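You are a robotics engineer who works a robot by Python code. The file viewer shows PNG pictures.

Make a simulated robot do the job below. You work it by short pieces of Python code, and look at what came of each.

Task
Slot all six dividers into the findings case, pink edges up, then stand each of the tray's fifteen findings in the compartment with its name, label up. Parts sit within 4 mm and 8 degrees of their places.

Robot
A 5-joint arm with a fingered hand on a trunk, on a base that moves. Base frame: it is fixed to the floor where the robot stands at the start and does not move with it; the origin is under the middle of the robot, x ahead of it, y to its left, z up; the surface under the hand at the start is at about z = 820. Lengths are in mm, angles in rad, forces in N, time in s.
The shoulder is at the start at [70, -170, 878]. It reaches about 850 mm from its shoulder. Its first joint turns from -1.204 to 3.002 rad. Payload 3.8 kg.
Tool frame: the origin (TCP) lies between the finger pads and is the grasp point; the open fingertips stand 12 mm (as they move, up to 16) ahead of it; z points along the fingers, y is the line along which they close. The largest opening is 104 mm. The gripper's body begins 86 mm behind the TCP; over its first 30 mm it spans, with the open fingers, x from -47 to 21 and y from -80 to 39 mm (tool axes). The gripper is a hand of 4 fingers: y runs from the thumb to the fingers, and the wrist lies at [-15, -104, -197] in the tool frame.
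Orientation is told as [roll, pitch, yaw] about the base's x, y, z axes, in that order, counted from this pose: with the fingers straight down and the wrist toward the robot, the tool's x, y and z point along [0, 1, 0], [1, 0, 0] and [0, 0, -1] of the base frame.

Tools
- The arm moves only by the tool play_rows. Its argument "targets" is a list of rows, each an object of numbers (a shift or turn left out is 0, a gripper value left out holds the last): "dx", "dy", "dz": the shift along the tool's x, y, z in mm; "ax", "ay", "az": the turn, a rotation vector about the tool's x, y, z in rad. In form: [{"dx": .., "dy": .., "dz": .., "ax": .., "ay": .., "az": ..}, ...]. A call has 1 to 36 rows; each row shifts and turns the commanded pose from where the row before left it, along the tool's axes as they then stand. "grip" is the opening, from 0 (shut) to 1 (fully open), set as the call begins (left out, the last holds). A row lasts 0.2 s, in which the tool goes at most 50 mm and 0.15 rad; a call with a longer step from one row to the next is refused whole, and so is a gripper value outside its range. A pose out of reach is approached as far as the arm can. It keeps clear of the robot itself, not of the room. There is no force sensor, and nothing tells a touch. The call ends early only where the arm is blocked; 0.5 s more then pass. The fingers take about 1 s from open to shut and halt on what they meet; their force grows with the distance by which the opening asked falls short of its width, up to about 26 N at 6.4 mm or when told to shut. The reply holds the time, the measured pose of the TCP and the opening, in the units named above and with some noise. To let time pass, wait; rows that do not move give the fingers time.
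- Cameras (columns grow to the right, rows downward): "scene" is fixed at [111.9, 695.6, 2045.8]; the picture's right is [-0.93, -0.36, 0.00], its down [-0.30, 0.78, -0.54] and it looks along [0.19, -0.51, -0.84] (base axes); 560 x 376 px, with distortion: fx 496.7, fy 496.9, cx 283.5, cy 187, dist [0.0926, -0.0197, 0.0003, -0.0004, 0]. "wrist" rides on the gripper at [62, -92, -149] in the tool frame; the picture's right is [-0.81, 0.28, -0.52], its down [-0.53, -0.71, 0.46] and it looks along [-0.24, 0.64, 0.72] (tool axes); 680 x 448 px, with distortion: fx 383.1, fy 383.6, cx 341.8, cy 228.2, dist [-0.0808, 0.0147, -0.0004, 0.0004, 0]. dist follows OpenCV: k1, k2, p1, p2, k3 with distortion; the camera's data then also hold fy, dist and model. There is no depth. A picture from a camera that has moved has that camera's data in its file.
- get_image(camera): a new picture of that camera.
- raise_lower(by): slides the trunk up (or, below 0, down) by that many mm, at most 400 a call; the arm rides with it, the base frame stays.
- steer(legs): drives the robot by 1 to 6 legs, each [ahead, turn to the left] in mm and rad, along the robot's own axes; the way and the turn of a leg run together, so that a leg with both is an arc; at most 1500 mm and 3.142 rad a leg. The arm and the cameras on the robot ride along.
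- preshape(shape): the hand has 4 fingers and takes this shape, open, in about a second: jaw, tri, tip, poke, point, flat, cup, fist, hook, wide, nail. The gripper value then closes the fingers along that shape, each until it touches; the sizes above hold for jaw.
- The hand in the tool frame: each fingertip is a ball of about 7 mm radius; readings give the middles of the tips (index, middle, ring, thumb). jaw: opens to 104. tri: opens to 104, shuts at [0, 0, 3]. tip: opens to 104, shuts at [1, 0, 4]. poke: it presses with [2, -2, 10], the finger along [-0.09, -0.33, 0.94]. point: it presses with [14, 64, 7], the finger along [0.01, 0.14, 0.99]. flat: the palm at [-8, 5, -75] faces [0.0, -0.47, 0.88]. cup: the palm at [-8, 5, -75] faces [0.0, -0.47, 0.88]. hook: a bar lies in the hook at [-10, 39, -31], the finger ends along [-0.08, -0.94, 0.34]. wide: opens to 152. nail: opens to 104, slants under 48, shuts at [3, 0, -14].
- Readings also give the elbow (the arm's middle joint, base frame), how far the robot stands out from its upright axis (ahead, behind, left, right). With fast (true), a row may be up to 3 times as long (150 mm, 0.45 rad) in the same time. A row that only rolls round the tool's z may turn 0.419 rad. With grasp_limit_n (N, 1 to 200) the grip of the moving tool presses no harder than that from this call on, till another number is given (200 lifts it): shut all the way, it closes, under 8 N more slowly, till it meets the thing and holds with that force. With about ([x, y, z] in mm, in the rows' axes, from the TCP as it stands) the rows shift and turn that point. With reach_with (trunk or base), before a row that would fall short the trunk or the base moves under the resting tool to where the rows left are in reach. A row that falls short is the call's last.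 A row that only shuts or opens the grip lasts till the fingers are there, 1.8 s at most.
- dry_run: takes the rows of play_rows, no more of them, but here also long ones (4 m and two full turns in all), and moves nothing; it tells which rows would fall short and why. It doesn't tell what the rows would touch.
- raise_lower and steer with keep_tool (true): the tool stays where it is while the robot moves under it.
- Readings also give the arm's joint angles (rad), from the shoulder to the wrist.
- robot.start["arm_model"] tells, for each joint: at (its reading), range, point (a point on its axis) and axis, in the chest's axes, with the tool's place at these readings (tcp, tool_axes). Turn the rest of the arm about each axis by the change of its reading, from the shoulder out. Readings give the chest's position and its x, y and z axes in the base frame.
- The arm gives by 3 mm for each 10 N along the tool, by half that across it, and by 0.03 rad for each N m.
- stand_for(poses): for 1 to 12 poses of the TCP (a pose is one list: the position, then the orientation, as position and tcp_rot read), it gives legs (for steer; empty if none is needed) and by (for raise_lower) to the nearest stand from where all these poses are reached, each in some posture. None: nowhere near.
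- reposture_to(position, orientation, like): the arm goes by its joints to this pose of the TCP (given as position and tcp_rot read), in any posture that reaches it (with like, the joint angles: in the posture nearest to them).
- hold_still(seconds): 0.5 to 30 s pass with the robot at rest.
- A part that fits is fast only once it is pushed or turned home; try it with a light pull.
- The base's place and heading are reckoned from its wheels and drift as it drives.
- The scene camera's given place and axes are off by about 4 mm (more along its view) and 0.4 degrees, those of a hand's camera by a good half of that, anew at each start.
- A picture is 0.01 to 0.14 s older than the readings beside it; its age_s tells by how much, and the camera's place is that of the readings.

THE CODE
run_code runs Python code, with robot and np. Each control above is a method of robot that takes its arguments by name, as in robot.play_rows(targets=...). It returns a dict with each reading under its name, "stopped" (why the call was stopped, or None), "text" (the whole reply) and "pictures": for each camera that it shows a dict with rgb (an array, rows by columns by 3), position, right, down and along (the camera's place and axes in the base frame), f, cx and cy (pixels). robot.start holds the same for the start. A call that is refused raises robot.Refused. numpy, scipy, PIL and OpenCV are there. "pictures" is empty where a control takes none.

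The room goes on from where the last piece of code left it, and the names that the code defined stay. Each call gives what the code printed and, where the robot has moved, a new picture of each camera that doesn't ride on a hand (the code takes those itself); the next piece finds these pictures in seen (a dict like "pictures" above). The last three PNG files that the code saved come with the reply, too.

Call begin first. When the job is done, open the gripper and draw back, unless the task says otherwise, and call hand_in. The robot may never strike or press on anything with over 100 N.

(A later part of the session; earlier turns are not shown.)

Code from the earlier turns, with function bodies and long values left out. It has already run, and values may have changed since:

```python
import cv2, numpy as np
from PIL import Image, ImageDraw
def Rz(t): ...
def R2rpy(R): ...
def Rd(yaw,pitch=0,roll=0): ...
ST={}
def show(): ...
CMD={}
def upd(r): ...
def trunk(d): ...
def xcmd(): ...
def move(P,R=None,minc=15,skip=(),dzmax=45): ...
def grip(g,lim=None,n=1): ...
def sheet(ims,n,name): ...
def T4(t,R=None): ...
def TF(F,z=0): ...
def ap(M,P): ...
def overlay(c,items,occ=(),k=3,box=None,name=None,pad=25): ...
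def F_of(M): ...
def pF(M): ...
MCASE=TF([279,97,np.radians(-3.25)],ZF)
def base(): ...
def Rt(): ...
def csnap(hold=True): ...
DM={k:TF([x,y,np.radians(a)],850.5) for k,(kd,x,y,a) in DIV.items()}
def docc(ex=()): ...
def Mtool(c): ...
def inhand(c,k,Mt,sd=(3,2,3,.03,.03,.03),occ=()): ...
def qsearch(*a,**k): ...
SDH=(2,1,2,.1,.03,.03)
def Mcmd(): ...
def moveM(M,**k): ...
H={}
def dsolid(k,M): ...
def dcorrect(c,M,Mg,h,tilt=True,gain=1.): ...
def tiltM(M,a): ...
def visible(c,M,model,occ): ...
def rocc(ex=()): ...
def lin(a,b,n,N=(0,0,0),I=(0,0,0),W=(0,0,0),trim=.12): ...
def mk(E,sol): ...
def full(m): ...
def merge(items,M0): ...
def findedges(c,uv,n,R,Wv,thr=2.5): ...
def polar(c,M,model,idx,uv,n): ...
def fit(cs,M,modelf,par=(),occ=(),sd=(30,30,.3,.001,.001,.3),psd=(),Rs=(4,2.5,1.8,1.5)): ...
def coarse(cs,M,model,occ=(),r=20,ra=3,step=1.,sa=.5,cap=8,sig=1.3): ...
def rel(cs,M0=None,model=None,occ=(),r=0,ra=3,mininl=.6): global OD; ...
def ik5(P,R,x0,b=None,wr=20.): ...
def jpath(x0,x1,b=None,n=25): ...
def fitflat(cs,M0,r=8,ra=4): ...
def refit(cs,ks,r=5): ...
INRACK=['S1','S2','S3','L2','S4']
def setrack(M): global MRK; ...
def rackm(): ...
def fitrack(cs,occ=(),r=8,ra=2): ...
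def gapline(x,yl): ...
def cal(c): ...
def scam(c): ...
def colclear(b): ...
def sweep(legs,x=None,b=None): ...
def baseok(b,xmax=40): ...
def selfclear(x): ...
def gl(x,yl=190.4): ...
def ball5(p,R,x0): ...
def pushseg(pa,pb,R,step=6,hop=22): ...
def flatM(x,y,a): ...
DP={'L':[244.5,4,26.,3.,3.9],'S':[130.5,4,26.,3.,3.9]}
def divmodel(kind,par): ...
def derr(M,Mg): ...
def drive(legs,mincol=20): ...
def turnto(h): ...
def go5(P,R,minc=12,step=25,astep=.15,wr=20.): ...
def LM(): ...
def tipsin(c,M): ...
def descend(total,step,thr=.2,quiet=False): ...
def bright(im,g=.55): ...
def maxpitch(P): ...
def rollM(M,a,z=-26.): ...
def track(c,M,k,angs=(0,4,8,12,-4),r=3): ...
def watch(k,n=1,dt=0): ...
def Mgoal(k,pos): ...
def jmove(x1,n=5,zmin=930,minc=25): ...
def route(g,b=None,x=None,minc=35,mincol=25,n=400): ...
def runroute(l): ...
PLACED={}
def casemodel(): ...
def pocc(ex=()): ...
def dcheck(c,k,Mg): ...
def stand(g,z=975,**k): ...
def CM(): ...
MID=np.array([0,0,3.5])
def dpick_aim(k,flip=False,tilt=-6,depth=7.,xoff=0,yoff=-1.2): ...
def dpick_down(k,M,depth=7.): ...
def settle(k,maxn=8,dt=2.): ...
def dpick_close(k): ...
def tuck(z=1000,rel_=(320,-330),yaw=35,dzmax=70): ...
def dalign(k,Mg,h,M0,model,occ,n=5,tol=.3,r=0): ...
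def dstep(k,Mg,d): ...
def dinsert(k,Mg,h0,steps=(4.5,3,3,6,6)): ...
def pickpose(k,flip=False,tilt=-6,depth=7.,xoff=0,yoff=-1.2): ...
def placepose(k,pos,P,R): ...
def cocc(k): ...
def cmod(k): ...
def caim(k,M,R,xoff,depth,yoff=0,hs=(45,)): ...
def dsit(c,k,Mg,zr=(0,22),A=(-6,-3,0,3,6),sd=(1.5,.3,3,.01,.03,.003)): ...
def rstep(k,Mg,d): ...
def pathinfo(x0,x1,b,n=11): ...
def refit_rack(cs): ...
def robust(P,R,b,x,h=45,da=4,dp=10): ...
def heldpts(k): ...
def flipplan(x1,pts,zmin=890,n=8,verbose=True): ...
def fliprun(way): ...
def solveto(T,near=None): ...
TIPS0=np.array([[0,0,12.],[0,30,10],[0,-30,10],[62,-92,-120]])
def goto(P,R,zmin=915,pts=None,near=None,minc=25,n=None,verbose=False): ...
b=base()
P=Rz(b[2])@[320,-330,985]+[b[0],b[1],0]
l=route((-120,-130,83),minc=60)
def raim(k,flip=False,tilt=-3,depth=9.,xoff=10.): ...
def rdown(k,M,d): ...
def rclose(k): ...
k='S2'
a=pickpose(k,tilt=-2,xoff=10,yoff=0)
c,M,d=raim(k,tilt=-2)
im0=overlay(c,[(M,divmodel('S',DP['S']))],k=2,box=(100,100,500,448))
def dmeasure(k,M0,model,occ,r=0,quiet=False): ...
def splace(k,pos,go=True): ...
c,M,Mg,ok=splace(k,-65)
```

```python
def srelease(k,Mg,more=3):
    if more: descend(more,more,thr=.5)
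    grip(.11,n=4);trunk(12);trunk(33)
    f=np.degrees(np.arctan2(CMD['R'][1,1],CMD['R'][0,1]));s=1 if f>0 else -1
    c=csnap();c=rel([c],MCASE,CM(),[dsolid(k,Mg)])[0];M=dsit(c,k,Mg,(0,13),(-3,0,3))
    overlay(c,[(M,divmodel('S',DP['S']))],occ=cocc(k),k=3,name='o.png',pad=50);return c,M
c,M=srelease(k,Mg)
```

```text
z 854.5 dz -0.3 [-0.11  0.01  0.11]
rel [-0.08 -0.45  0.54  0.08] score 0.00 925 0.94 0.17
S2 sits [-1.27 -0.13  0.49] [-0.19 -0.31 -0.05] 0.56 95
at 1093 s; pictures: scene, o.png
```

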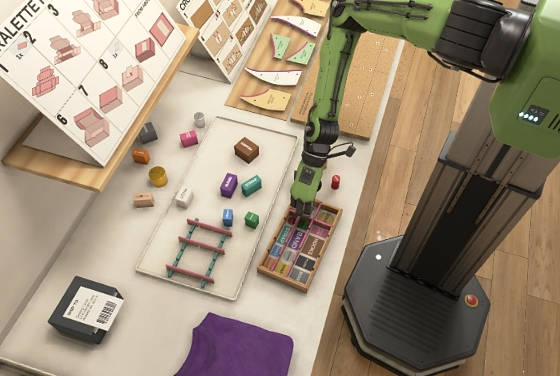

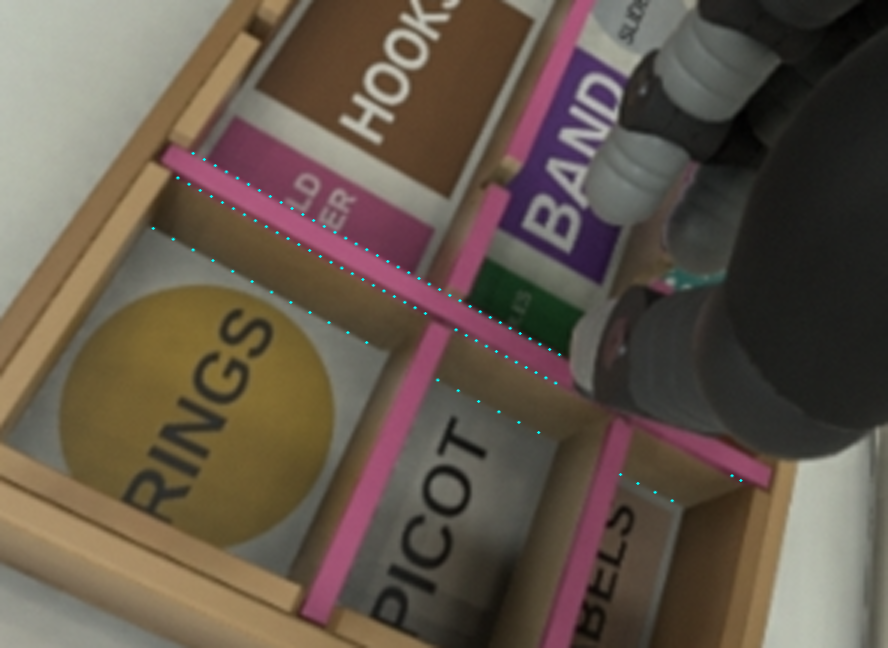

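```python
PLACED[k]=Mg;k='S4';trunk(25);a=pickpose(k,tilt=-3,xoff=10,yoff=0);move(a[0]+[0,0,75],a[1],dzmax=50);cA=csnap()
c,M,d=raim(k,tilt=-3,depth=10);sheet([cA['rgb'],c['rgb']],2,'w.png');overlay(c,[(M,divmodel('S',DP['S']))],k=2,box=(100,100,600,448),name='o.png')
```

```text
rack [520.76 225.91 853.48   0.1 ] 0.90 0.98 370
 own [ 0.02 -0.19  0.07  0.1 ] 0.97 139
 own [-1.18  0.11 -0.01  0.02] 0.97 105
 aim [-1.89  0.2   0.  ] [[3.0, 13.1, 11.1], [20.2, 13.6, 10.1], [12.2, -14.0, 9.2]]
 aim [0.51 0.67 0.  ] [[0.5, 12.8, 11.7], [17.7, 13.3, 10.8], [9.8, -14.3, 9.9]]
trunk differs 1265.7248180842023 1264.2
at 1111 s; pictures: scene, w.png, o.png
```

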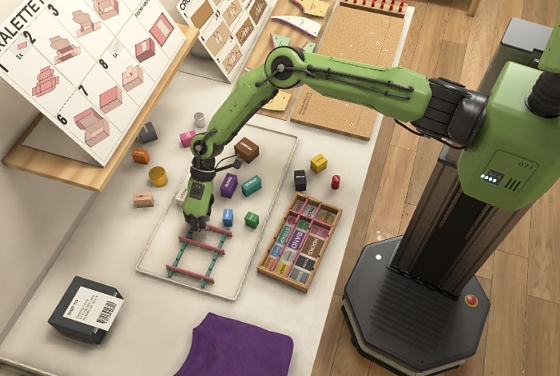

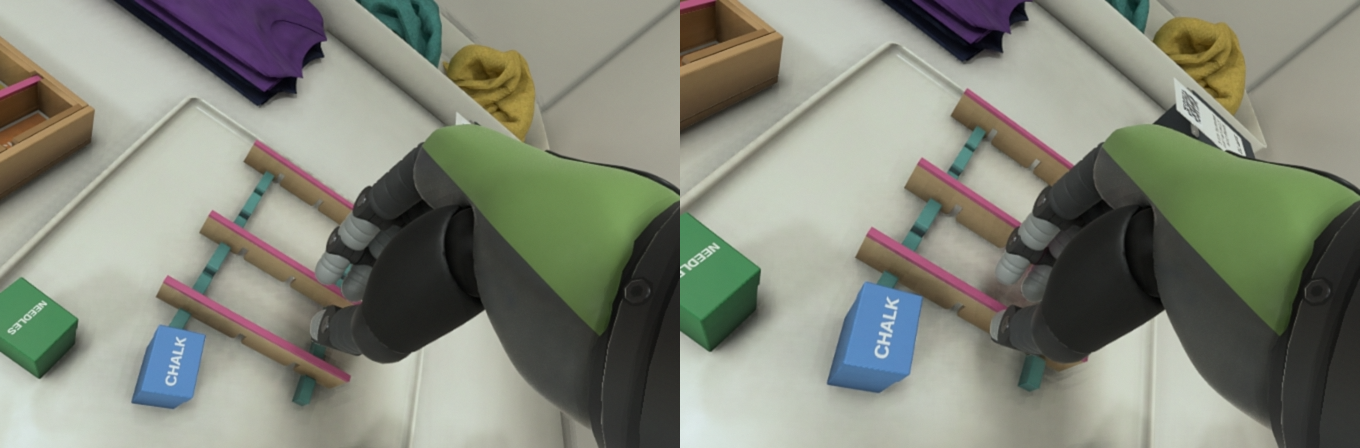

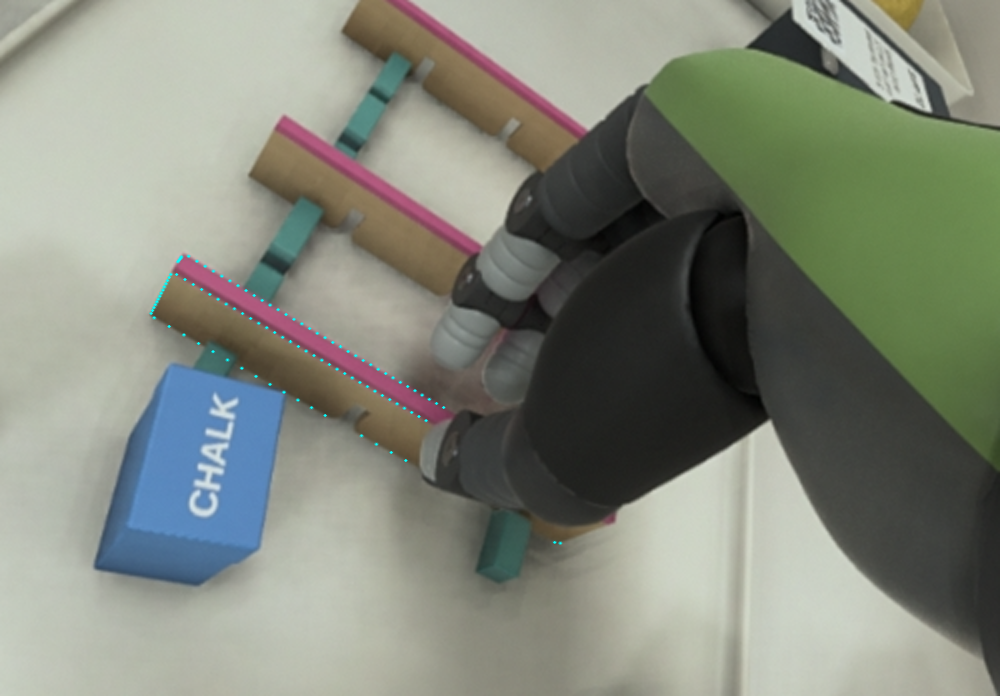

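```python
c=rdown(k,M,d-1);c,M=rclose(k)
assert H['Mt'][2,3]<-3
trunk(35);c,M,Mg,ok=splace(k,-33)
```

```text
tips [[1.4, 14.1, -8.3], [18.6, 14.6, -9.4], [10.6, -13.0, -10.3]] 0.95
in hand [ 9.69  1.13 -6.11] rot [ 7.9   0.02 -0.64] 94 0.95 0.1 [0.191 0.423 0.611]
     t 1117.6 5.0 [[8.6, 8.1, 3.6], [-7.9, 8.0, 2.7], [-24.8, -5.3, -63.7], [0.0, -8.4, 1.9]]
in hand [ 9.61  1.28 -5.52] rot [ 7.2  -0.11  0.02] 101 0.94 0.06 [0.178 0.337 0.46 ]
     t 1124.8 4.9 [[8.6, 8.1, 3.6], [-9.8, 7.9, 3.2], [-24.8, -5.3, -63.7], [0.0, -8.4, 1.9]]
in hand [ 9.58  1.32 -5.48] rot [ 7.42 -0.1   0.23] 103 0.99 0.07 [0.18  0.334 0.442]
     t 1126.0 4.9 [[8.6, 8.1, 3.6], [-9.8, 7.9, 3.2], [-24.8, -5.3, -63.7], [0.0, -8.4, 1.9]]
in hand [ 9.24  1.07 -5.44] rot [ 7.22 -0.27 -0.97] 89 1.0 0.04 [0.198 0.501 0.708]
     t 1127.5 5.0 [[7.4, 7.7, 3.0], [-9.8, 7.9, 3.2], [-25.3, -4.2, -63.7], [-0.7, -8.7, 2.2]]
in hand [ 9.2   0.72 -5.38] rot [ 6.99 -1.8  -0.01] 106 0.96 0.12 [0.161 0.374 0.416]
rel [ 0.44  0.2   0.59 -0.08] score 0.91 890 0.88 0.21
[ 0.98 -0.42 59.38] [ 0.25 -1.71 -0.92]
in hand [ 9.36  0.77 -5.33] rot [ 7.03 -2.08  0.18] 106 0.95 0.12 [0.175 0.383 0.42 ]
rel [-0.31 -0.01  1.    0.03] score 0.00 893 0.9 0.17
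 err [ 0.22  0.52 34.24] rot [ 0.11 -0.29 -0.49] worst y 1.08 open 3.4
in hand [ 9.07  0.82 -5.31] rot [ 6.29  0.38 -1.43] 91 0.97 0.14 [0.162 0.584 0.687]
rel [-0.31  0.51  0.79 -0.03] score 0.00 892 0.9 0.17
 err [-0.4  -0.11 31.58] rot [0.97 2.02 1.68] worst y 2.02 open 5.2
in hand [ 8.99  0.59 -5.19] rot [4.5  1.06 0.04] 105 0.9 0.09 [0.141 0.457 0.484]
rel [ 0.57 -1.12  1.07  0.05] score 0.00 895 0.88 0.18
 err [-0.89  0.93 31.92] rot [ 2.71  1.67 -0.72] worst y 1.75 open 2.5
in hand [ 9.58  0.02 -5.44] rot [ 5.25 -0.92 -0.02] 106 0.96 0.12 [0.157 0.376 0.437]
rel [-0.33  0.02  0.78  0.03] score 0.00 905 0.89 0.18
 err [ 0.43 -0.79 31.31] rot [ 0.34 -1.28 -0.11] worst y 0.92 open 3.0
in hand [ 9.56  0.7  -5.63] rot [6.23 0.15 0.23] 101 0.95 0.13 [0.156 0.422 0.514]
rel [0.11 0.29 0.97 0.  ] score 0.00 899 0.89 0.17
 err [-0.26 -0.08 31.69] rot [-0.82  0.4  -0.41] worst y 0.55 open 3.1
aligned True
in hand [ 9.4   0.44 -6.05] rot [6.01 0.23 0.47] 104 0.9 0.12 [0.154 0.42  0.476]
rel [-0.35  0.08  1.08 -0.09] score 0.00 906 0.88 0.18
  => err [ 0.25 -0.59 27.65] rot [-0.57  0.5  -0.66] hand [ 0.08 -0.22 -0.19]
in hand [ 9.48  0.42 -5.67] rot [ 5.51 -0.43 -0.13] 98 0.97 0.11 [0.166 0.435 0.505]
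rel [ 0.17  0.71  0.84 -0.04] score 0.00 893 0.89 0.18
  => err [ 0.22 -0.46 22.83] rot [-0.11 -0.17 -0.06] hand [ 0.08 -0.22 -0.19]
in hand [ 9.42  0.29 -6.02] rot [ 5.75 -0.37 -0.19] 91 0.92 0.13 [0.182 0.502 0.585]
rel [-0.26 -0.53  0.88  0.11] score 0.00 887 0.89 0.19
  => err [ 0.34 -0.61 17.13] rot [-0.41 -0.07  0.04] hand [ 0.03 -0.16 -0.07]
in hand [ 9.46  0.19 -6.11] rot [ 9.89 -0.67 -0.44] 88 0.94 0.12 [0.177 0.558 0.646]
rel [ 0.15  0.61  0.94 -0.06] score 0.00 884 0.88 0.18
  => err [ 0.43 -2.63 13.57] rot [-4.49 -0.41  0.25] hand [-0.04 -0.27 -0.13]
in hand [ 9.46  0.21 -5.81] rot [ 4.83 -0.49 -0.66] 77 0.99 0.08 [0.184 0.575 0.695]
rel [ 0.24 -1.1   0.48  0.06] score 0.00 857 0.87 0.21
  => err [-0.26 -0.27  8.86] rot [ 0.63 -0.3   0.43] hand [-0.04 -0.27 -0.13]
inserted True
[[0.5, -24.8, 25.5], [17.9, -24.7, 27.1], [9.5, -40.9, 26.0]]
at 1153 s; pictures: scene, o.png
```

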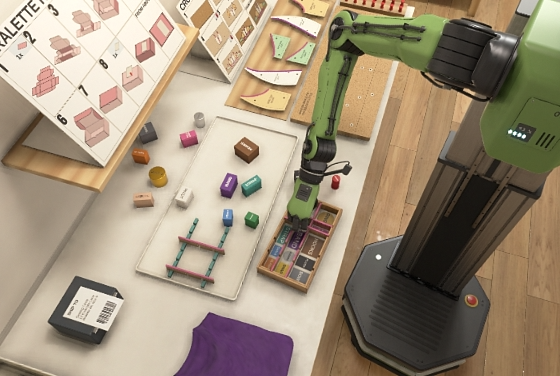

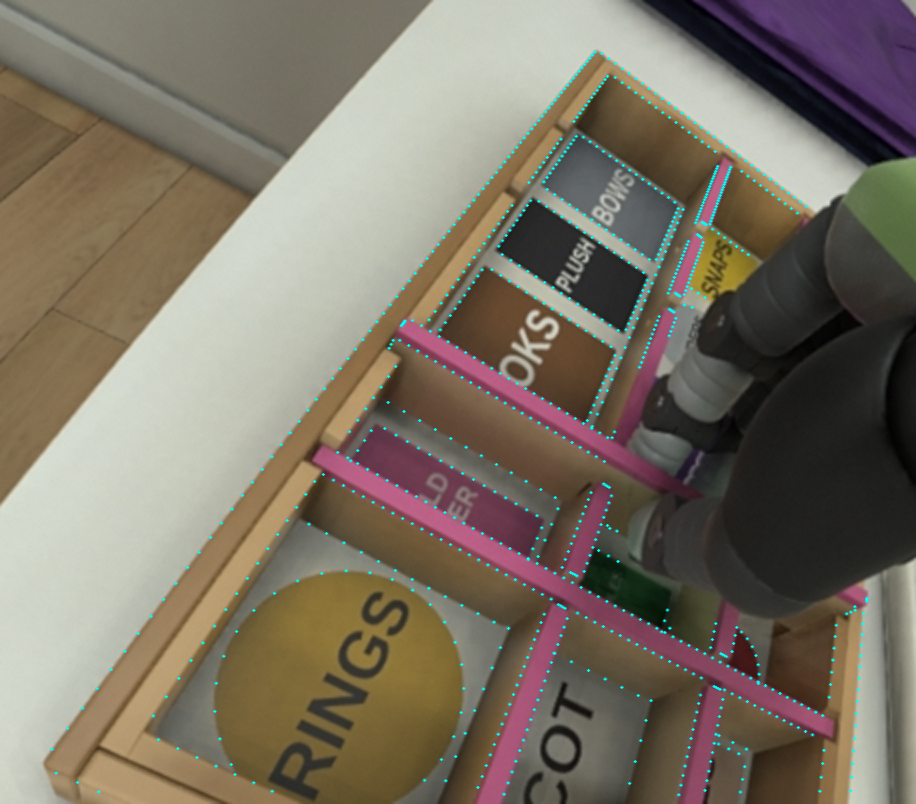

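```python
c,M=srelease(k,Mg,0)
def cands(pk,pl,n=9000,**kw):
    o=qsearch([pk,pl],n=n,**kw);res=[]
    for s,b_,es in o[:120]:
        r1=robust(*pk,b_,es[0][1],da=1.5,h=65);r2=robust(*pl,b_,es[1][1],h=60);res.append((min(r1[0],r2[0],.2)*4+min(r1[1],r2[1],30)/100+min(es[0][3],es[1][3],50)/100,b_,es,r1,r2))
    res.sort(key=lambda t:-t[0]);print(len(o))
    for s,b_,es,r1,r2 in res[:4]: print(' %.2f'%s,np.round([b_[0],b_[1],np.degrees(b_[2])]),round(colclear(np.array(b_))),es[0][1].round(2),es[1][1].round(2),np.round(r1,2),np.round(r2,2),round(es[0][3]),round(es[1][3]))
    return res
for kk,pos in (('S3',33),('S1',73)):
    for flip in (True,False):
        pk=pickpose(kk,flip=flip,tilt=-4,xoff=10,yoff=0);pl=placepose(kk,pos,*pk);print(kk,flip,np.degrees(R2rpy(pk[1])).round(),np.degrees(R2rpy(pl[1])).round())
        cands(pk,pl,xr=(-500,60),yr=(-300,460),hr=(10,120))
```

```text
rel [-0.48  0.37  1.24  0.03] score 0.00 935 0.86 0.21
S4 sits [ 0.12  0.07 -0.22] [ 0.25 -0.38  0.01] 0.89 118
S3 True [  0.  -4. -87.] [ 0. -4. 87.]
133
 1.41 [-106.  -28.   79.] 151 [   0.62    0.6     0.45   -1.73    2.36 1371.13] [  -0.94    0.93    1.9    -0.21    0.82 1385.29] [ 0.19 37.69] [ 0.17 24.3 ] 90 115
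 1.29 [ -29. -141.   89.] 66 [   0.77    0.57    0.23   -1.7     2.51 1368.74] [  -0.85    0.91    2.2    -0.65    0.94 1328.08] [ 0.12 41.26] [ 0.19 46.91] 90 115
 1.28 [-110.  -29.   80.] 152 [   0.66    0.63    0.33   -1.65    2.36 1376.81] [  -0.93    0.89    1.83   -0.16    0.81 1400.49] [ 0.21 32.66] [0.17 8.49] 90 115
 1.25 [-149.   33.   74.] 199 [   0.59    0.65    0.56   -1.76    2.26 1348.39] [  -0.97    1.      1.75   -0.      0.83 1396.1 ] [ 0.15 57.23] [ 0.14 19.89] 90 115
S3 False [ 0. -4. 93.] [ -0.  -4. -93.]
24
 0.57 [-41. 443.  28.] 34 [  -0.99    1.87    1.35    0.89    0.92 1222.05] [  -0.61    0.6     1.91   -1.77    2.35 1398.37] [  0.14 189.58] [  0.07 -19.03] 82 114
 0.53 [-33. 443.  27.] 32 [  -0.98    1.89    1.39    0.87    0.93 1219.27] [  -0.62    0.62    1.98   -1.82    2.34 1381.65] [  0.15 192.36] [ 0.01 -2.35] 82 114
 0.52 [-65. 432.  31.] 56 [  -0.98    1.85    1.28    0.94    0.96 1214.18] [  -0.55    0.58    1.79   -1.72    2.35 1421.55] [  0.16 196.67] [  0.11 -43.02] 82 114
 0.50 [-32. 429.  30.] 43 [  -1.01    1.82    1.39    0.83    0.9  1242.8 ] [  -0.65    0.59    1.95   -1.79    2.4  1395.38] [  0.12 170.18] [  0.04 -15.73] 82 114
S1 True [  0.  -4. -86.] [ 0. -4. 87.]
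103
 1.18 [-291.  325.   67.] 175 [   0.7     0.98    0.43   -1.63    1.83 1223.  ] [  -1.01    1.1     0.88    0.95    0.82 1365.03] [  0.21 163.31] [ 0.09 46.49] 64 115
 1.17 [-284.  269.   73.] 231 [   0.74    1.      0.29   -1.58    1.88 1232.03] [  -0.98    1.      0.89    0.87    0.82 1394.71] [  0.19 160.3 ] [ 0.13 16.26] 64 115
 1.15 [-277.  311.   66.] 189 [   0.66    0.91    0.46   -1.63    1.89 1251.67] [  -1.02    1.1     0.98    0.86    0.81 1375.34] [  0.27 139.82] [ 0.09 37.1 ] 64 115
 1.13 [-281.  333.   65.] 167 [   0.67    0.93    0.44   -1.6     1.86 1249.79] [  -1.02    1.11    0.92    0.93    0.81 1365.78] [  0.31 141.74] [ 0.08 46.27] 64 115
S1 False [ 0. -4. 94.] [ -0.  -4. -93.]
14
 0.30 [-106.  450.   32.] 50 [  -0.88    1.96    1.35    0.9     1.11 1165.84] [  -0.41    0.56    1.71   -1.76    2.3  1421.84] [  0.25 242.35] [  0.07 -45.98] 84 114
 0.25 [-120.  448.   31.] 52 [  -0.84    2.02    1.31    0.97    1.17 1130.59] [  -0.37    0.57    1.71   -1.79    2.26 1410.44] [  0.29 274.36] [  0.03 -35.82] 84 114
 -3.51 [-68. 424.  34.] 65 [  -0.93    1.89    1.5     0.71    1.05 1216.42] [  -0.53    0.55    1.91   -1.88    2.38 1394.84] [  0.21 196.09] [-1 -1] 84 114
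 -3.51 [-69. 453.  28.] 41 [  -0.87    2.02    1.5     0.8     1.1  1167.96] [  -0.49    0.6     1.99   -1.94    2.27 1363.08] [  0.27 241.24] [-1 -1] 84 114
at 1157 s; pictures: scene, o.png
```

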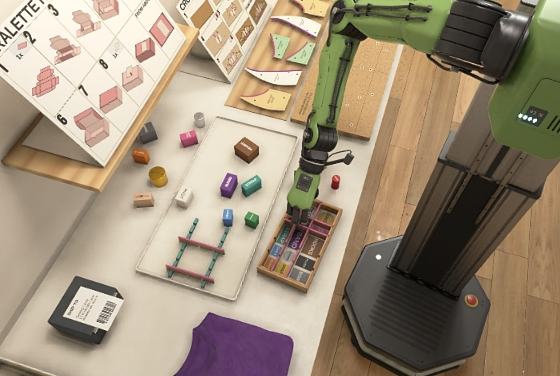

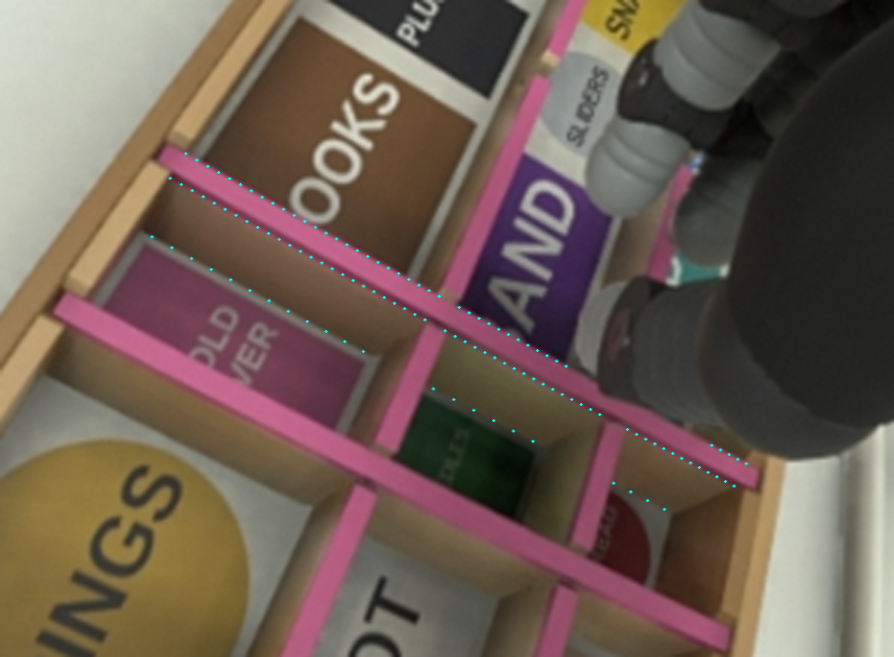

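```python
PLACED[k]=Mg;trunk(25)
def short_route(g,minc=50):
    l=route(g,minc=minc);print(np.round(l,2).tolist(),np.round(sweep(l)[:2]));runroute(l)
def reloc(P=(285,90,925.),yaw=87,r=25):
    move(np.array(P,float),Rd(yaw),dzmax=70);c=rel([csnap()],MCASE,CM(),focc(),r=r,ra=3)[0];show();return c
def focc(): return []
short_route((-106,-28,79));c=reloc((285,130,925.))
k='S3';pk=pickpose(k,flip=True,tilt=-4,xoff=10,yoff=0);x1=solveto(T4(pk[0]+[0,0,60],pk[1]));print(x1.round(2));way,cm=flipplan(x1,TIPS0,zmin=900)
```

```text
[[0.0, -0.01], [106.92, 0.0], [0.0, -0.06]] [189. 146.]
rel [ 0.92 -0.1   0.99 -0.07] score 0.93 779 0.93 0.24
tcp [285.005 129.792 926.3  ] rpy [-0.1 -0.1 90. ] open 12.1 base [-108.  -29.   79.] q [  -0.977    1.018    1.988   -0.323    0.906 1446.2  ] t 1163.4
[   0.63    0.61    0.44   -1.72    2.36 1429.47]
   [388. 155. 917.] zc 1455 low 905 tilt 6 c 153
   [476. 168. 912.] zc 1455 low 900 tilt 8 c 152
   [543. 170. 915.] zc 1456 low 900 tilt 9 c 148
   [584. 167. 915.] zc 1456 low 900 tilt 9 c 127
   [599. 165. 914.] zc 1457 low 900 tilt 8 c 122
   [588. 170. 913.] zc 1457 low 901 tilt 7 c 102
   [558. 186. 919.] zc 1457 low 907 tilt 4 c 87
   [512. 211. 938.] zc 1457 low 926 tilt 4 c 82
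at 1163 s; pictures: scene
```

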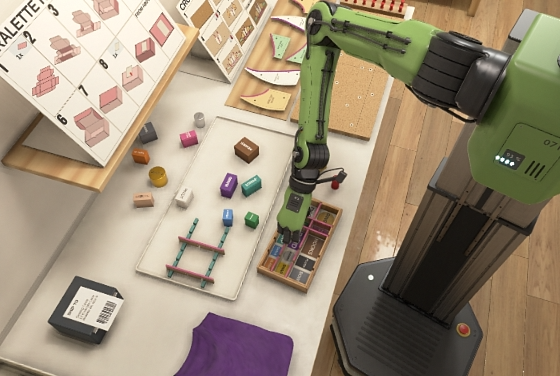

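```python
fliprun(way);c,M,d=raim(k,flip=True,tilt=-3,depth=10,xoff=12);im0=overlay(c,[(M,divmodel('S',DP['S']))],k=2,box=(100,100,500,448));c=rdown(k,M,d);c,M=rclose(k)
sheet([im0,overlay(c,[(M,divmodel('S',DP['S']))],k=2,box=(100,100,500,448))],2,'o.png')
Mg=Mgoal(k,33);x1=solveto(T4([0,0,55])@Mg@np.linalg.inv(H['Mt']));print(x1.round(2));way,cm=flipplan(x1,heldpts(k),zmin=890)
```

```text
rack [520.48 226.64 853.68  -0.16] 0.80 0.86 196
 own [ 0.04  0.1  -0.1   0.11] 0.86 155
 own [-0.58 -0.18 -0.17 -0.08] 0.98 114
 aim [-0.91  0.23  0.  ] [[1.6, 11.6, 9.8], [19.6, 11.7, 10.4], [11.6, -11.1, 10.5]]
 aim [-0.06 -0.56  0.  ] [[2.4, 10.8, 10.3], [20.4, 10.8, 11.0], [12.4, -11.9, 11.1]]
 tips [[2.7, 11.3, -10.3], [20.7, 11.3, -9.7], [12.7, -11.4, -9.8]] 0.98
in hand [11.69  0.59 -6.09] rot [ 2.38 -0.5   0.78] 90 0.99 0.11 [0.229 0.48  0.693]
     t 1190.3 3.0 [[8.4, 7.5, 3.9], [-9.3, 8.3, 4.2], [-25.0, -6.8, -56.1], [0.3, -8.7, 2.7]]
in hand [11.68  0.01 -4.93] rot [ 0.64 -1.59  0.38] 86 0.98 0.1 [0.245 0.604 0.867]
     t 1197.7 1.9 [[9.2, 8.1, 3.9], [-8.5, 7.5, 4.2], [-25.0, -7.0, -56.2], [0.0, -9.0, 3.0]]
in hand [11.63 -0.03 -5.23] rot [ 1.43 -1.44  0.49] 88 1.0 0.1 [0.241 0.523 0.758]
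     t 1199.0 1.9 [[9.2, 8.1, 3.9], [-8.5, 7.5, 4.2], [-25.0, -7.0, -56.2], [0.0, -9.0, 3.0]]
in hand [11.61 -0.08 -5.26] rot [ 1.38 -1.4   0.48] 87 1.0 0.09 [0.24  0.524 0.766]
     t 1200.5 1.9 [[9.2, 8.1, 3.9], [-8.5, 7.5, 4.2], [-25.0, -7.0, -56.2], [0.0, -9.0, 3.0]]
[  -0.97    1.02    1.93   -0.23    0.92 1428.35]
   [558. 186. 921.] zc 1470 low 898 tilt 4 c 81
   [592. 170. 915.] zc 1470 low 890 tilt 7 c 81
   [604. 164. 917.] zc 1470 low 893 tilt 8 c 81
   [592. 165. 920.] zc 1470 low 899 tilt 9 c 81
   [552. 169. 921.] zc 1470 low 896 tilt 9 c 81
   [485. 168. 922.] zc 1470 low 893 tilt 7 c 81
   [397. 156. 927.] zc 1470 low 899 tilt 4 c 81
   [292. 130. 945.] zc 1470 low 925 tilt 2 c 81
at 1201 s; pictures: scene, o.png
```

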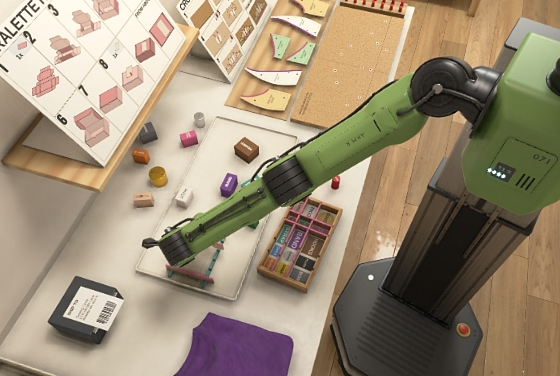

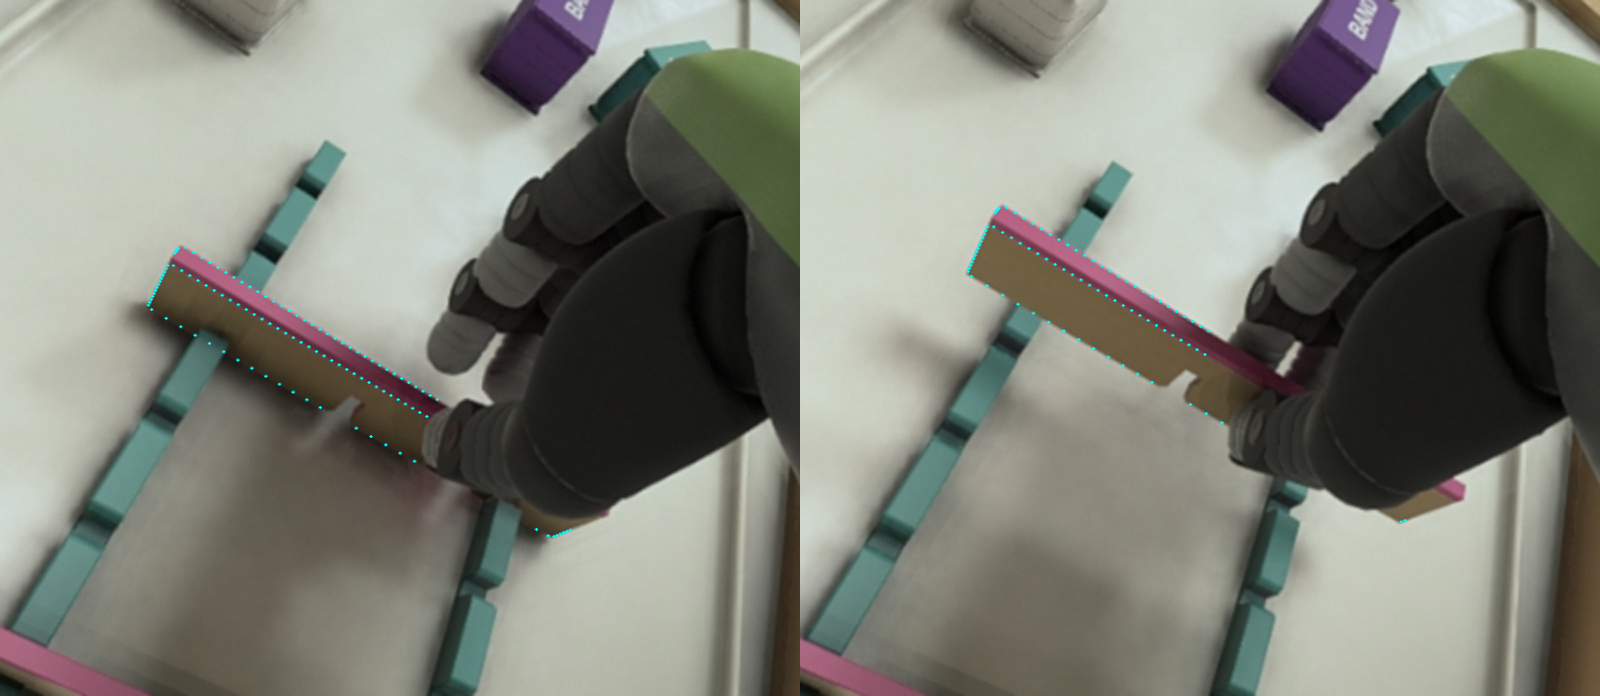

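```python
fliprun(way);c,M,Mg,ok=splace(k,33,go=False)
if ok:
    Image.open('o.png').save('w.png');c,M=srelease(k,Mg,2)
```

```text
in hand [11.87 -0.88 -4.33] rot [ 2.2  -4.68 -0.29] 92 0.97 0.09 [0.249 0.409 0.585]
rel [-0.22  0.83  0.58  0.08] score 0.94 761 0.94 0.23
[ 1.04 -1.77 95.92] [-0.87 -3.53  0.53]
in hand [12.09 -0.67 -4.1 ] rot [ 2.62 -5.16 -0.08] 93 0.96 0.09 [0.258 0.363 0.471]
rel [ 0.03 -0.24  0.64  0.  ] score 0.00 657 0.93 0.24
 err [-0.45 -0.08 34.63] rot [-0.26 -0.73 -0.13] worst y 0.23 open 1.8
in hand [12.43 -0.54 -3.78] rot [ 2.6  -5.88  0.37] 95 0.88 0.07 [0.337 0.344 0.455]
rel [ 0.05  0.16  1.08 -0.07] score 0.00 669 0.95 0.21
 err [ 0.57 -0.37 31.51] rot [-0.49 -0.74 -0.62] worst y 1.08 open 1.8
in hand [12.24 -0.59 -3.89] rot [ 2.56 -5.56  0.14] 95 0.85 0.09 [0.285 0.355 0.462]
rel [0.1  0.67 1.16 0.12] score 0.00 658 0.96 0.22
 err [-0.5  -0.12 31.65] rot [-0.23  0.26  0.12] worst y 0.26 open 1.8
in hand [12.25 -0.6  -3.91] rot [ 2.53 -5.6   0.15] 95 0.91 0.11 [0.289 0.352 0.452]
rel [-0.04  0.02  1.16  0.02] score 0.00 659 0.96 0.22
 err [-0.13 -0.17 31.48] rot [-0.18  0.22  0.09] worst y 0.28 open 1.8
aligned True
in hand [12.1  -0.58 -3.97] rot [ 2.52 -5.3  -0.07] 93 0.96 0.1 [0.302 0.444 0.646]
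rel [-0.27 -0.83  0.76 -0.04] score 0.00 658 0.94 0.21
  => err [ 0.29  0.26 26.33] rot [-0.09  0.51  0.29] hand [0.08 0.34 0.14]
in hand [12.4  -0.77 -4.29] rot [ 2.66 -5.55  0.12] 84 0.89 0.11 [0.32  0.768 1.124]
rel [-0.29  0.49  1.25 -0.08] score 0.00 675 0.93 0.23
  => err [ 0.43 -0.29 22.17] rot [-0.31  0.25  0.14] hand [0.08 0.34 0.14]
in hand [12.19 -0.65 -4.1 ] rot [ 2.88 -5.34 -0.05] 86 0.91 0.15 [0.34  0.418 0.567]
rel [ 0.83 -0.91  0.82  0.06] score 0.00 665 0.92 0.23
  => err [ 0.11 -0.1  16.13] rot [-0.46  0.42  0.28] hand [0.08 0.34 0.14]
in hand [12.08 -0.74 -4.33] rot [ 3.29 -4.97 -0.38] 79 0.96 0.14 [0.342 0.486 0.648]
rel [-0.17  0.59  0.35 -0.06] score 0.00 661 0.91 0.24
  => err [ 0.13  0.03 12.36] rot [-0.91  0.84  0.68] hand [0.08 0.34 0.14]
in hand [12.09 -1.19 -4.85] rot [ 2.75 -4.93 -0.37] 78 0.97 0.17 [0.35  0.489 0.646]
rel [-0.2  -0.49  1.06  0.02] score 0.00 654 0.9 0.24
  => err [ 0.4  -0.32  8.74] rot [-0.38  0.84  0.64] hand [0.08 0.34 0.14]
inserted True
[[2.8, 42.5, 26.1], [20.4, 41.4, 24.2], [12.0, 25.4, 25.4]]
  z 854.7 dz -0.1 [0. 0. 0.]
rel [0.27 0.31 0.92 0.06] score 0.00 687 0.95 0.21
S3 sits [-0.02  0.02  0.15] [ 0.1  -0.02  0.01] 0.88 98
at 1231 s; pictures: scene, w.png, o.png
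```

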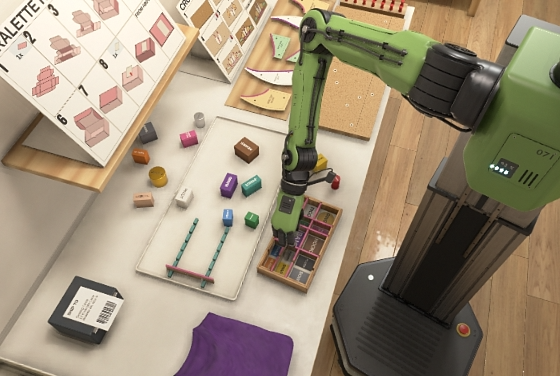

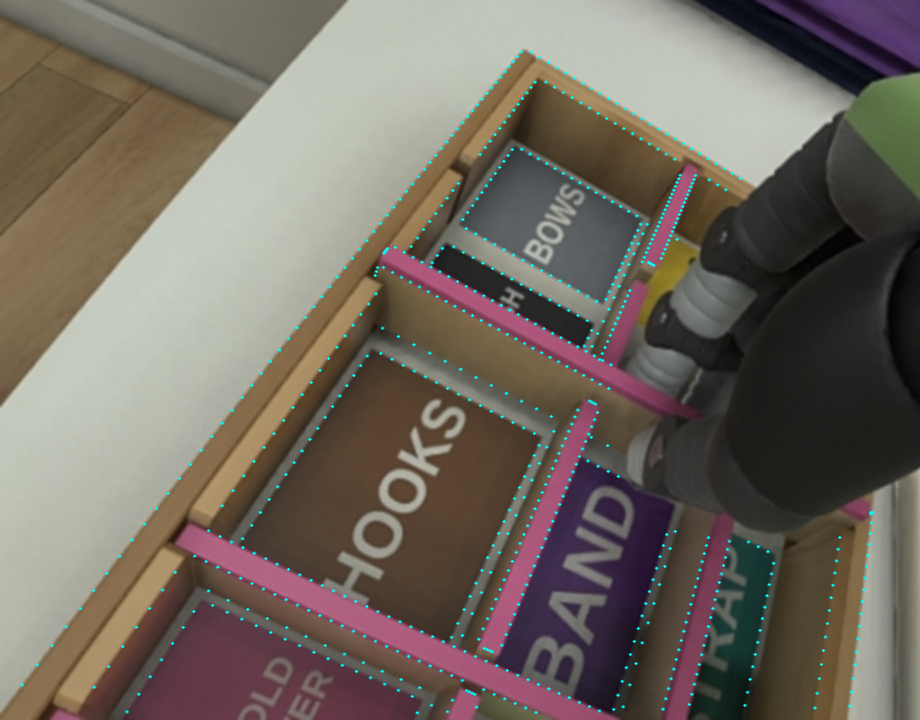

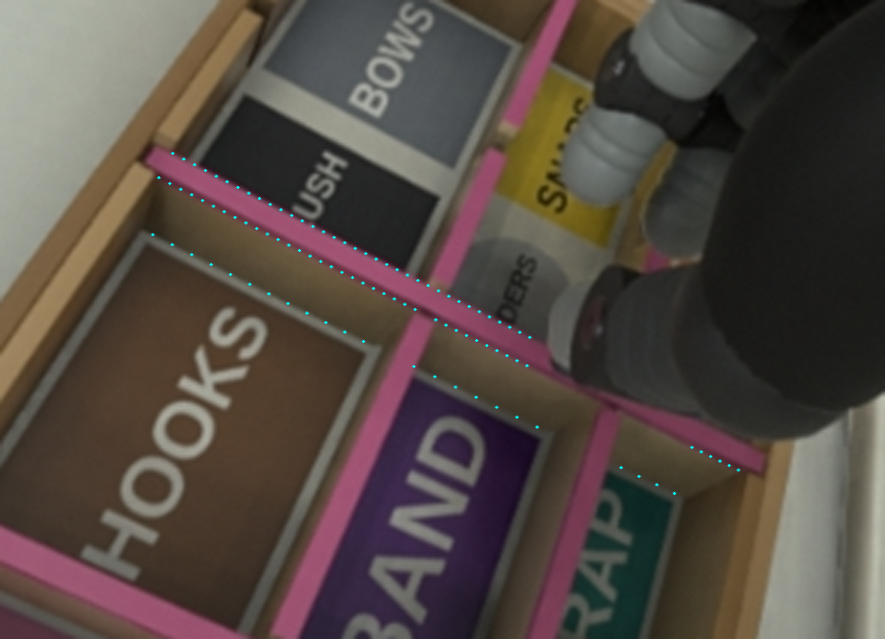

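```python
PLACED[k]=Mg;trunk(25);k='S1'
pk=pickpose(k,flip=True,tilt=-3,xoff=12,yoff=0);pl=placepose(k,73,*pk)
r=cands(pk,pl,n=3000,xr=(-220,0),yr=(-100,200),hr=(62,98))
r=cands(pk,pl,n=3000,xr=(-320,-150),yr=(150,400),hr=(50,85))
```

```text
232
 1.41 [-39. -45.  85.] 75 [   0.71    0.52    0.38   -1.75    2.51 1376.77] [  -0.9     0.81    2.09   -0.48    0.8  1366.24] [ 0.16 31.29] [ 0.19 26.6 ] 66 117
 1.39 [-19. -66.  87.] 54 [   0.75    0.52    0.28   -1.71    2.55 1381.05] [  -0.88    0.77    2.13   -0.56    0.78 1358.75] [ 0.17 28.28] [ 0.21 22.5 ] 66 117
 1.38 [-53. -33.  85.] 89 [   0.71    0.54    0.34   -1.72    2.49 1378.14] [  -0.9     0.8     2.     -0.39    0.78 1384.49] [ 0.2  30.95] [ 0.19 12.5 ] 66 117
 1.38 [-22. -49.  85.] 59 [   0.7     0.49    0.38   -1.74    2.54 1388.38] [  -0.9     0.8     2.16   -0.55    0.78 1352.58] [ 0.17 20.03] [ 0.19 35.76] 66 117
625
 1.01 [-248.  335.   64.] 165 [   0.62    0.82    0.29   -1.41    1.97 1338.77] [  -1.06    1.09    1.04    0.83    0.76 1383.85] [ 0.19 65.02] [ 0.05 29.02] 66 117
 1.01 [-248.  337.   63.] 163 [   0.61    0.81    0.34   -1.44    1.97 1336.17] [  -1.06    1.1     1.05    0.82    0.76 1381.4 ] [ 0.23 67.09] [ 0.05 31.74] 66 117
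 1.00 [-246.  342.   64.] 158 [   0.62    0.82    0.27   -1.39    1.97 1344.24] [  -1.06    1.08    1.02    0.84    0.75 1383.61] [ 0.16 60.13] [ 0.05 29.17] 66 117
 0.97 [-239.  342.   62.] 158 [   0.59    0.78    0.34   -1.42    1.98 1351.86] [  -1.07    1.1     1.07    0.81    0.75 1383.52] [ 0.23 52.73] [ 0.04 29.84] 66 117
at 1232 s; pictures: scene
```

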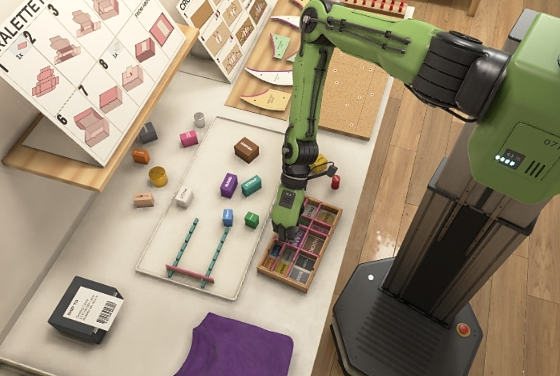

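```python
move(np.array([285,130,935.]),Rd(100),dzmax=70);short_route((-39,-45,85));c=reloc((285,150,925.),yaw=90)
x1=solveto(T4(pk[0]+[0,0,60],pk[1]));print(x1.round(2));way,cm=flipplan(x1,TIPS0,zmin=895)
print([round(robust(*p,base(),solveto(T4(*p)),da=2,h=60)[i],2) for p in (pk,pl) for i in (0,1)])
```

```text
[[0.0, -0.34], [164.7, 0.0], [0.0, 0.44], [-159.14, 0.0], [0.0, 0.0]] [161.  54.]
rel [-1.05  1.75  0.99  0.1 ] score 0.94 781 0.86 0.26
tcp [285.118 148.127 925.1  ] rpy [ 0.  -0.4 93.5] open 10.2 base [-39.3 -45.7  84.7] q [  -0.97     0.88     2.152   -0.506    0.803 1430.2  ] t 1243.1
[   0.7     0.52    0.41   -1.77    2.51 1433.11]
   [379. 184. 925.] zc 1461 low 913 tilt 4 c 134
   [461. 210. 907.] zc 1461 low 895 tilt 4 c 134
   [524. 226. 912.] zc 1475 low 900 tilt 4 c 134
   [564. 237. 907.] zc 1475 low 895 tilt 3 c 134
   [580. 246. 907.] zc 1477 low 895 tilt 4 c 126
   [572. 258. 911.] zc 1477 low 899 tilt 4 c 113
   [544. 275. 925.] zc 1477 low 913 tilt 3 c 106
   [501. 295. 954.] zc 1477 low 942 tilt 3 c 106
[np.float64(0.1), np.float64(36.77), np.float64(0.22), np.float64(48.06)]
at 1243 s; pictures: scene
```

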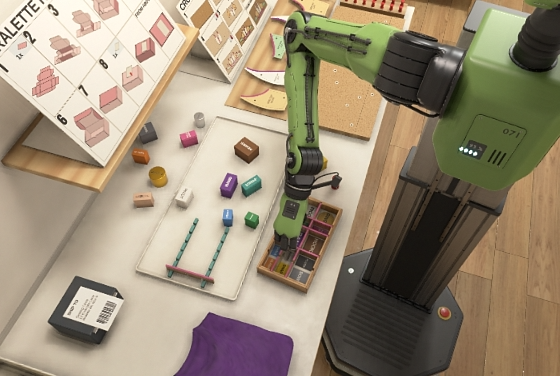

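```python
fliprun(way);c,M,d=raim(k,flip=True,tilt=-3,depth=10,xoff=12);im0=overlay(c,[(M,divmodel('S',DP['S']))],k=2,box=(100,100,500,448));c=rdown(k,M,d);c,M=rclose(k)
sheet([im0,overlay(c,[(M,divmodel('S',DP['S']))],k=2,box=(100,100,500,448))],2,'o.png')
Mg=Mgoal(k,73);x1=solveto(T4([0,0,55])@Mg@np.linalg.inv(H['Mt']));print(x1.round(2));way,cm=flipplan(x1,heldpts(k),zmin=878)
```

```text
own [-0.03 -1.54 -0.08 -0.02] 0.92 177
 own [ 0.42  0.22 -0.1  -0.12] 0.93 137
 aim [-0.3   2.58  0.  ] [[2.8, 10.1, 12.7], [20.2, 9.1, 12.8], [12.2, -4.4, 13.4]]
 aim [-0.27 -0.46  0.  ] [[2.7, 7.0, 13.3], [20.1, 6.1, 13.5], [12.0, -7.4, 14.0]]
 tips [[2.1, 7.3, -12.3], [21.0, 8.1, -11.7], [12.2, -15.9, -11.9]] 0.32
in hand [12.16  2.86 -4.71] rot [-3.26 -0.56  0.33] 88 0.97 0.13 [0.241 0.783 1.058]
     t 1271.2 2.6 [[8.9, 8.9, 3.0], [-9.2, 9.3, 3.3], [-24.9, -6.5, -60.6], [0.1, -7.6, 2.6]]
in hand [12.37  2.75 -5.01] rot [-1.87 -1.8   0.3 ] 88 0.99 0.07 [0.252 0.777 1.053]
     t 1278.5 3.6 [[7.8, 8.6, 3.6], [-8.6, 8.6, 2.8], [-24.9, -5.2, -63.2], [-0.1, -7.0, 2.2]]
in hand [12.26  2.05 -8.21] rot [ 3.21 -3.06  2.54] 106 0.95 0.08 [0.225 0.273 0.34 ]
     t 1279.9 4.1 [[8.7, 8.9, 4.2], [-8.6, 8.6, 2.8], [-24.9, -5.2, -63.2], [-0.1, -7.0, 2.2]]
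in hand [12.32  2.06 -8.22] rot [ 3.13 -3.37  2.84] 106 0.99 0.06 [0.227 0.269 0.33 ]
     t 1281.3 4.1 [[8.7, 8.9, 4.2], [-8.6, 8.6, 2.8], [-24.9, -5.2, -63.2], [-0.1, -7.0, 2.2]]
[  -0.95    0.93    2.1    -0.4     0.9  1402.2 ]
   [548. 276. 910.] zc 1461 low 893 tilt 3 c 112
   [582. 261. 898.] zc 1461 low 878 tilt 6 c 112
   [594. 252. 899.] zc 1464 low 878 tilt 7 c 112
   [581. 246. 902.] zc 1464 low 884 tilt 6 c 112
   [541. 240. 908.] zc 1464 low 889 tilt 5 c 112
   [477. 228. 916.] zc 1464 low 894 tilt 4 c 112
   [392. 204. 931.] zc 1464 low 910 tilt 2 c 112
   [295. 168. 961.] zc 1464 low 944 tilt 5 c 112
at 1281 s; pictures: scene, o.png
```

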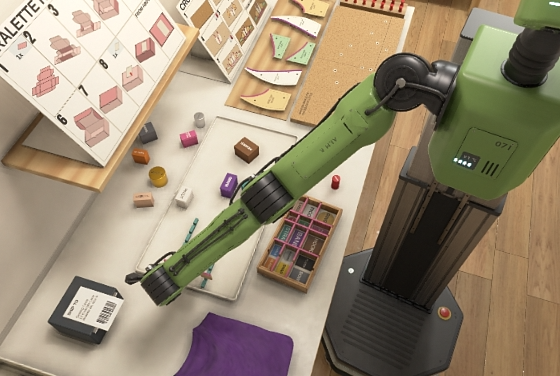

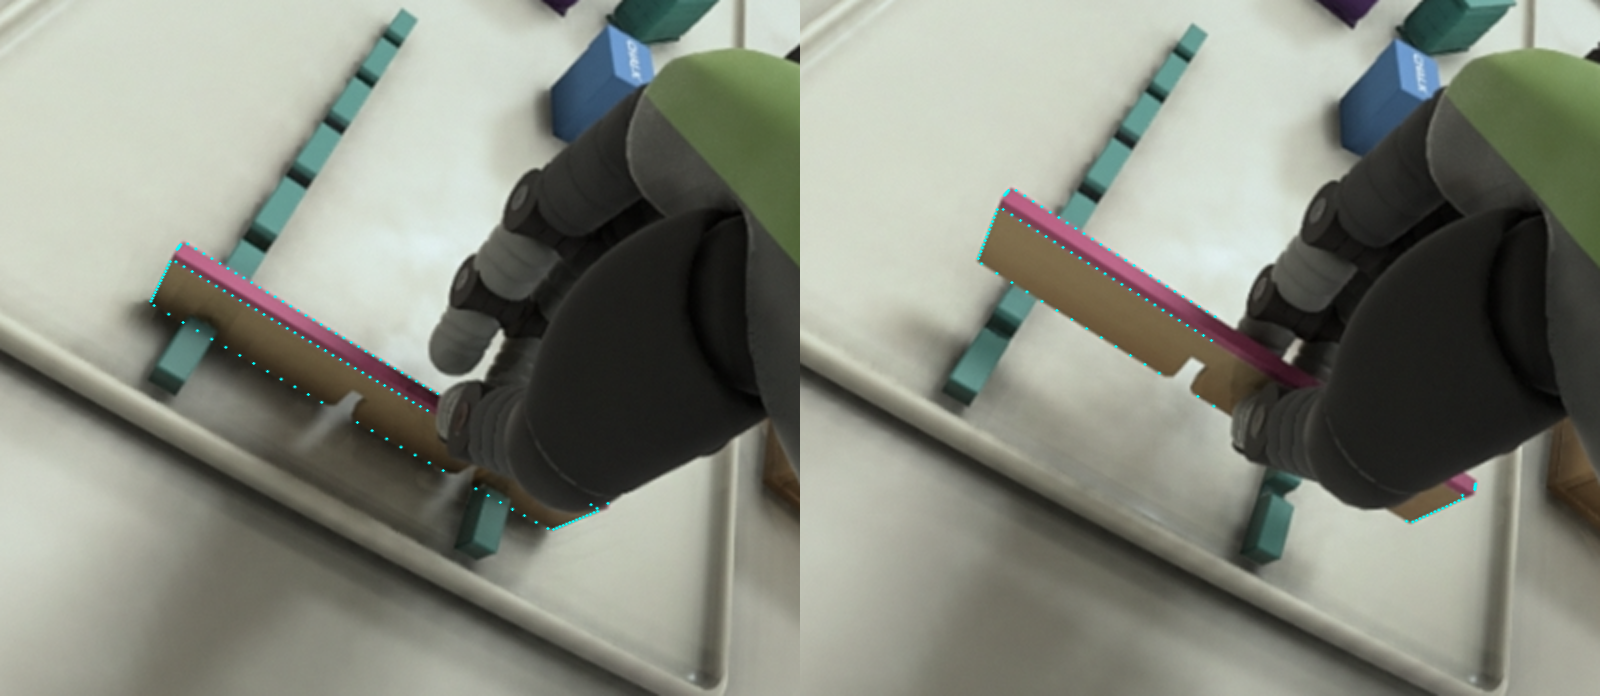

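```python
fliprun(way);c,M,Mg,ok=splace(k,73,go=False)
if ok:
    Image.open('o.png').save('w.png');c,M=srelease(k,Mg,0)
```

```text
in hand [12.15  2.05 -7.2 ] rot [ 2.37 -4.    4.08] 107 0.99 0.05 [0.237 0.268 0.307]
rel [0.81 0.03 0.9  0.07] score 0.92 773 0.92 0.22
[ -0.86   0.36 115.33] [ 0.74 -0.91 -1.33]
in hand [12.18  1.9  -7.24] rot [ 4.73 -4.58  3.14] 107 0.97 0.16 [0.256 0.283 0.34 ]
rel [ 0.46 -0.73  0.66 -0.04] score 0.00 597 0.92 0.22
 err [ 0.41 -0.28 34.81] rot [-2.17 -0.82  0.94] worst y 1.36 open 2.5
in hand [12.76  0.75 -5.93] rot [ 1.34 -7.63  2.66] 108 0.87 0.09 [0.273 0.238 0.279]
rel [-1.    0.17  0.69  0.05] score 0.00 607 0.94 0.21
 err [ 1.62  0.01 30.73] rot [ 3.59 -3.09  0.47] worst y 0.55 open 0.8
in hand [12.82  0.87 -5.68] rot [ 1.47 -8.06  2.92] 108 0.94 0.11 [0.31  0.253 0.299]
rel [-0.11  0.53  0.75  0.03] score 0.00 604 0.89 0.2
 err [ 0.01  0.34 31.03] rot [ 0.94 -1.36 -0.4 ] worst y 0.79 open 0.8
in hand [12.85  0.9  -5.62] rot [ 1.53 -8.11  2.97] 108 0.94 0.14 [0.316 0.253 0.297]
rel [-0.07 -0.27  0.63 -0.04] score 0.00 601 0.91 0.2
 err [-0.15  0.25 30.98] rot [ 1.08 -0.7   0.05] worst y 0.30 open 0.8
aligned True
in hand [12.87  0.92 -5.81] rot [ 1.77 -8.13  2.92] 107 0.95 0.15 [0.301 0.238 0.278]
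rel [-0.11 -0.32  0.77  0.  ] score 0.00 606 0.94 0.18
  => err [ 0.53  0.   26.76] rot [ 0.95 -0.74  0.06] hand [ 0.22 -0.16  0.03]
in hand [13.65  0.8  -5.37] rot [  2.93 -10.69   2.23] 102 0.86 0.13 [0.469 0.286 0.356]
rel [ 0.21  0.09  0.48 -0.04] score 0.00 602 0.94 0.18
  => err [ 0.74 -0.05 21.89] rot [-0.23 -3.31  0.84] hand [ 0.05 -0.21  0.09]
blocked
inserted False
[[2.0, 82.2, 38.9], [19.8, 81.8, 36.4], [11.8, 65.4, 37.3]]
at 1304 s; pictures: scene, o.png
```

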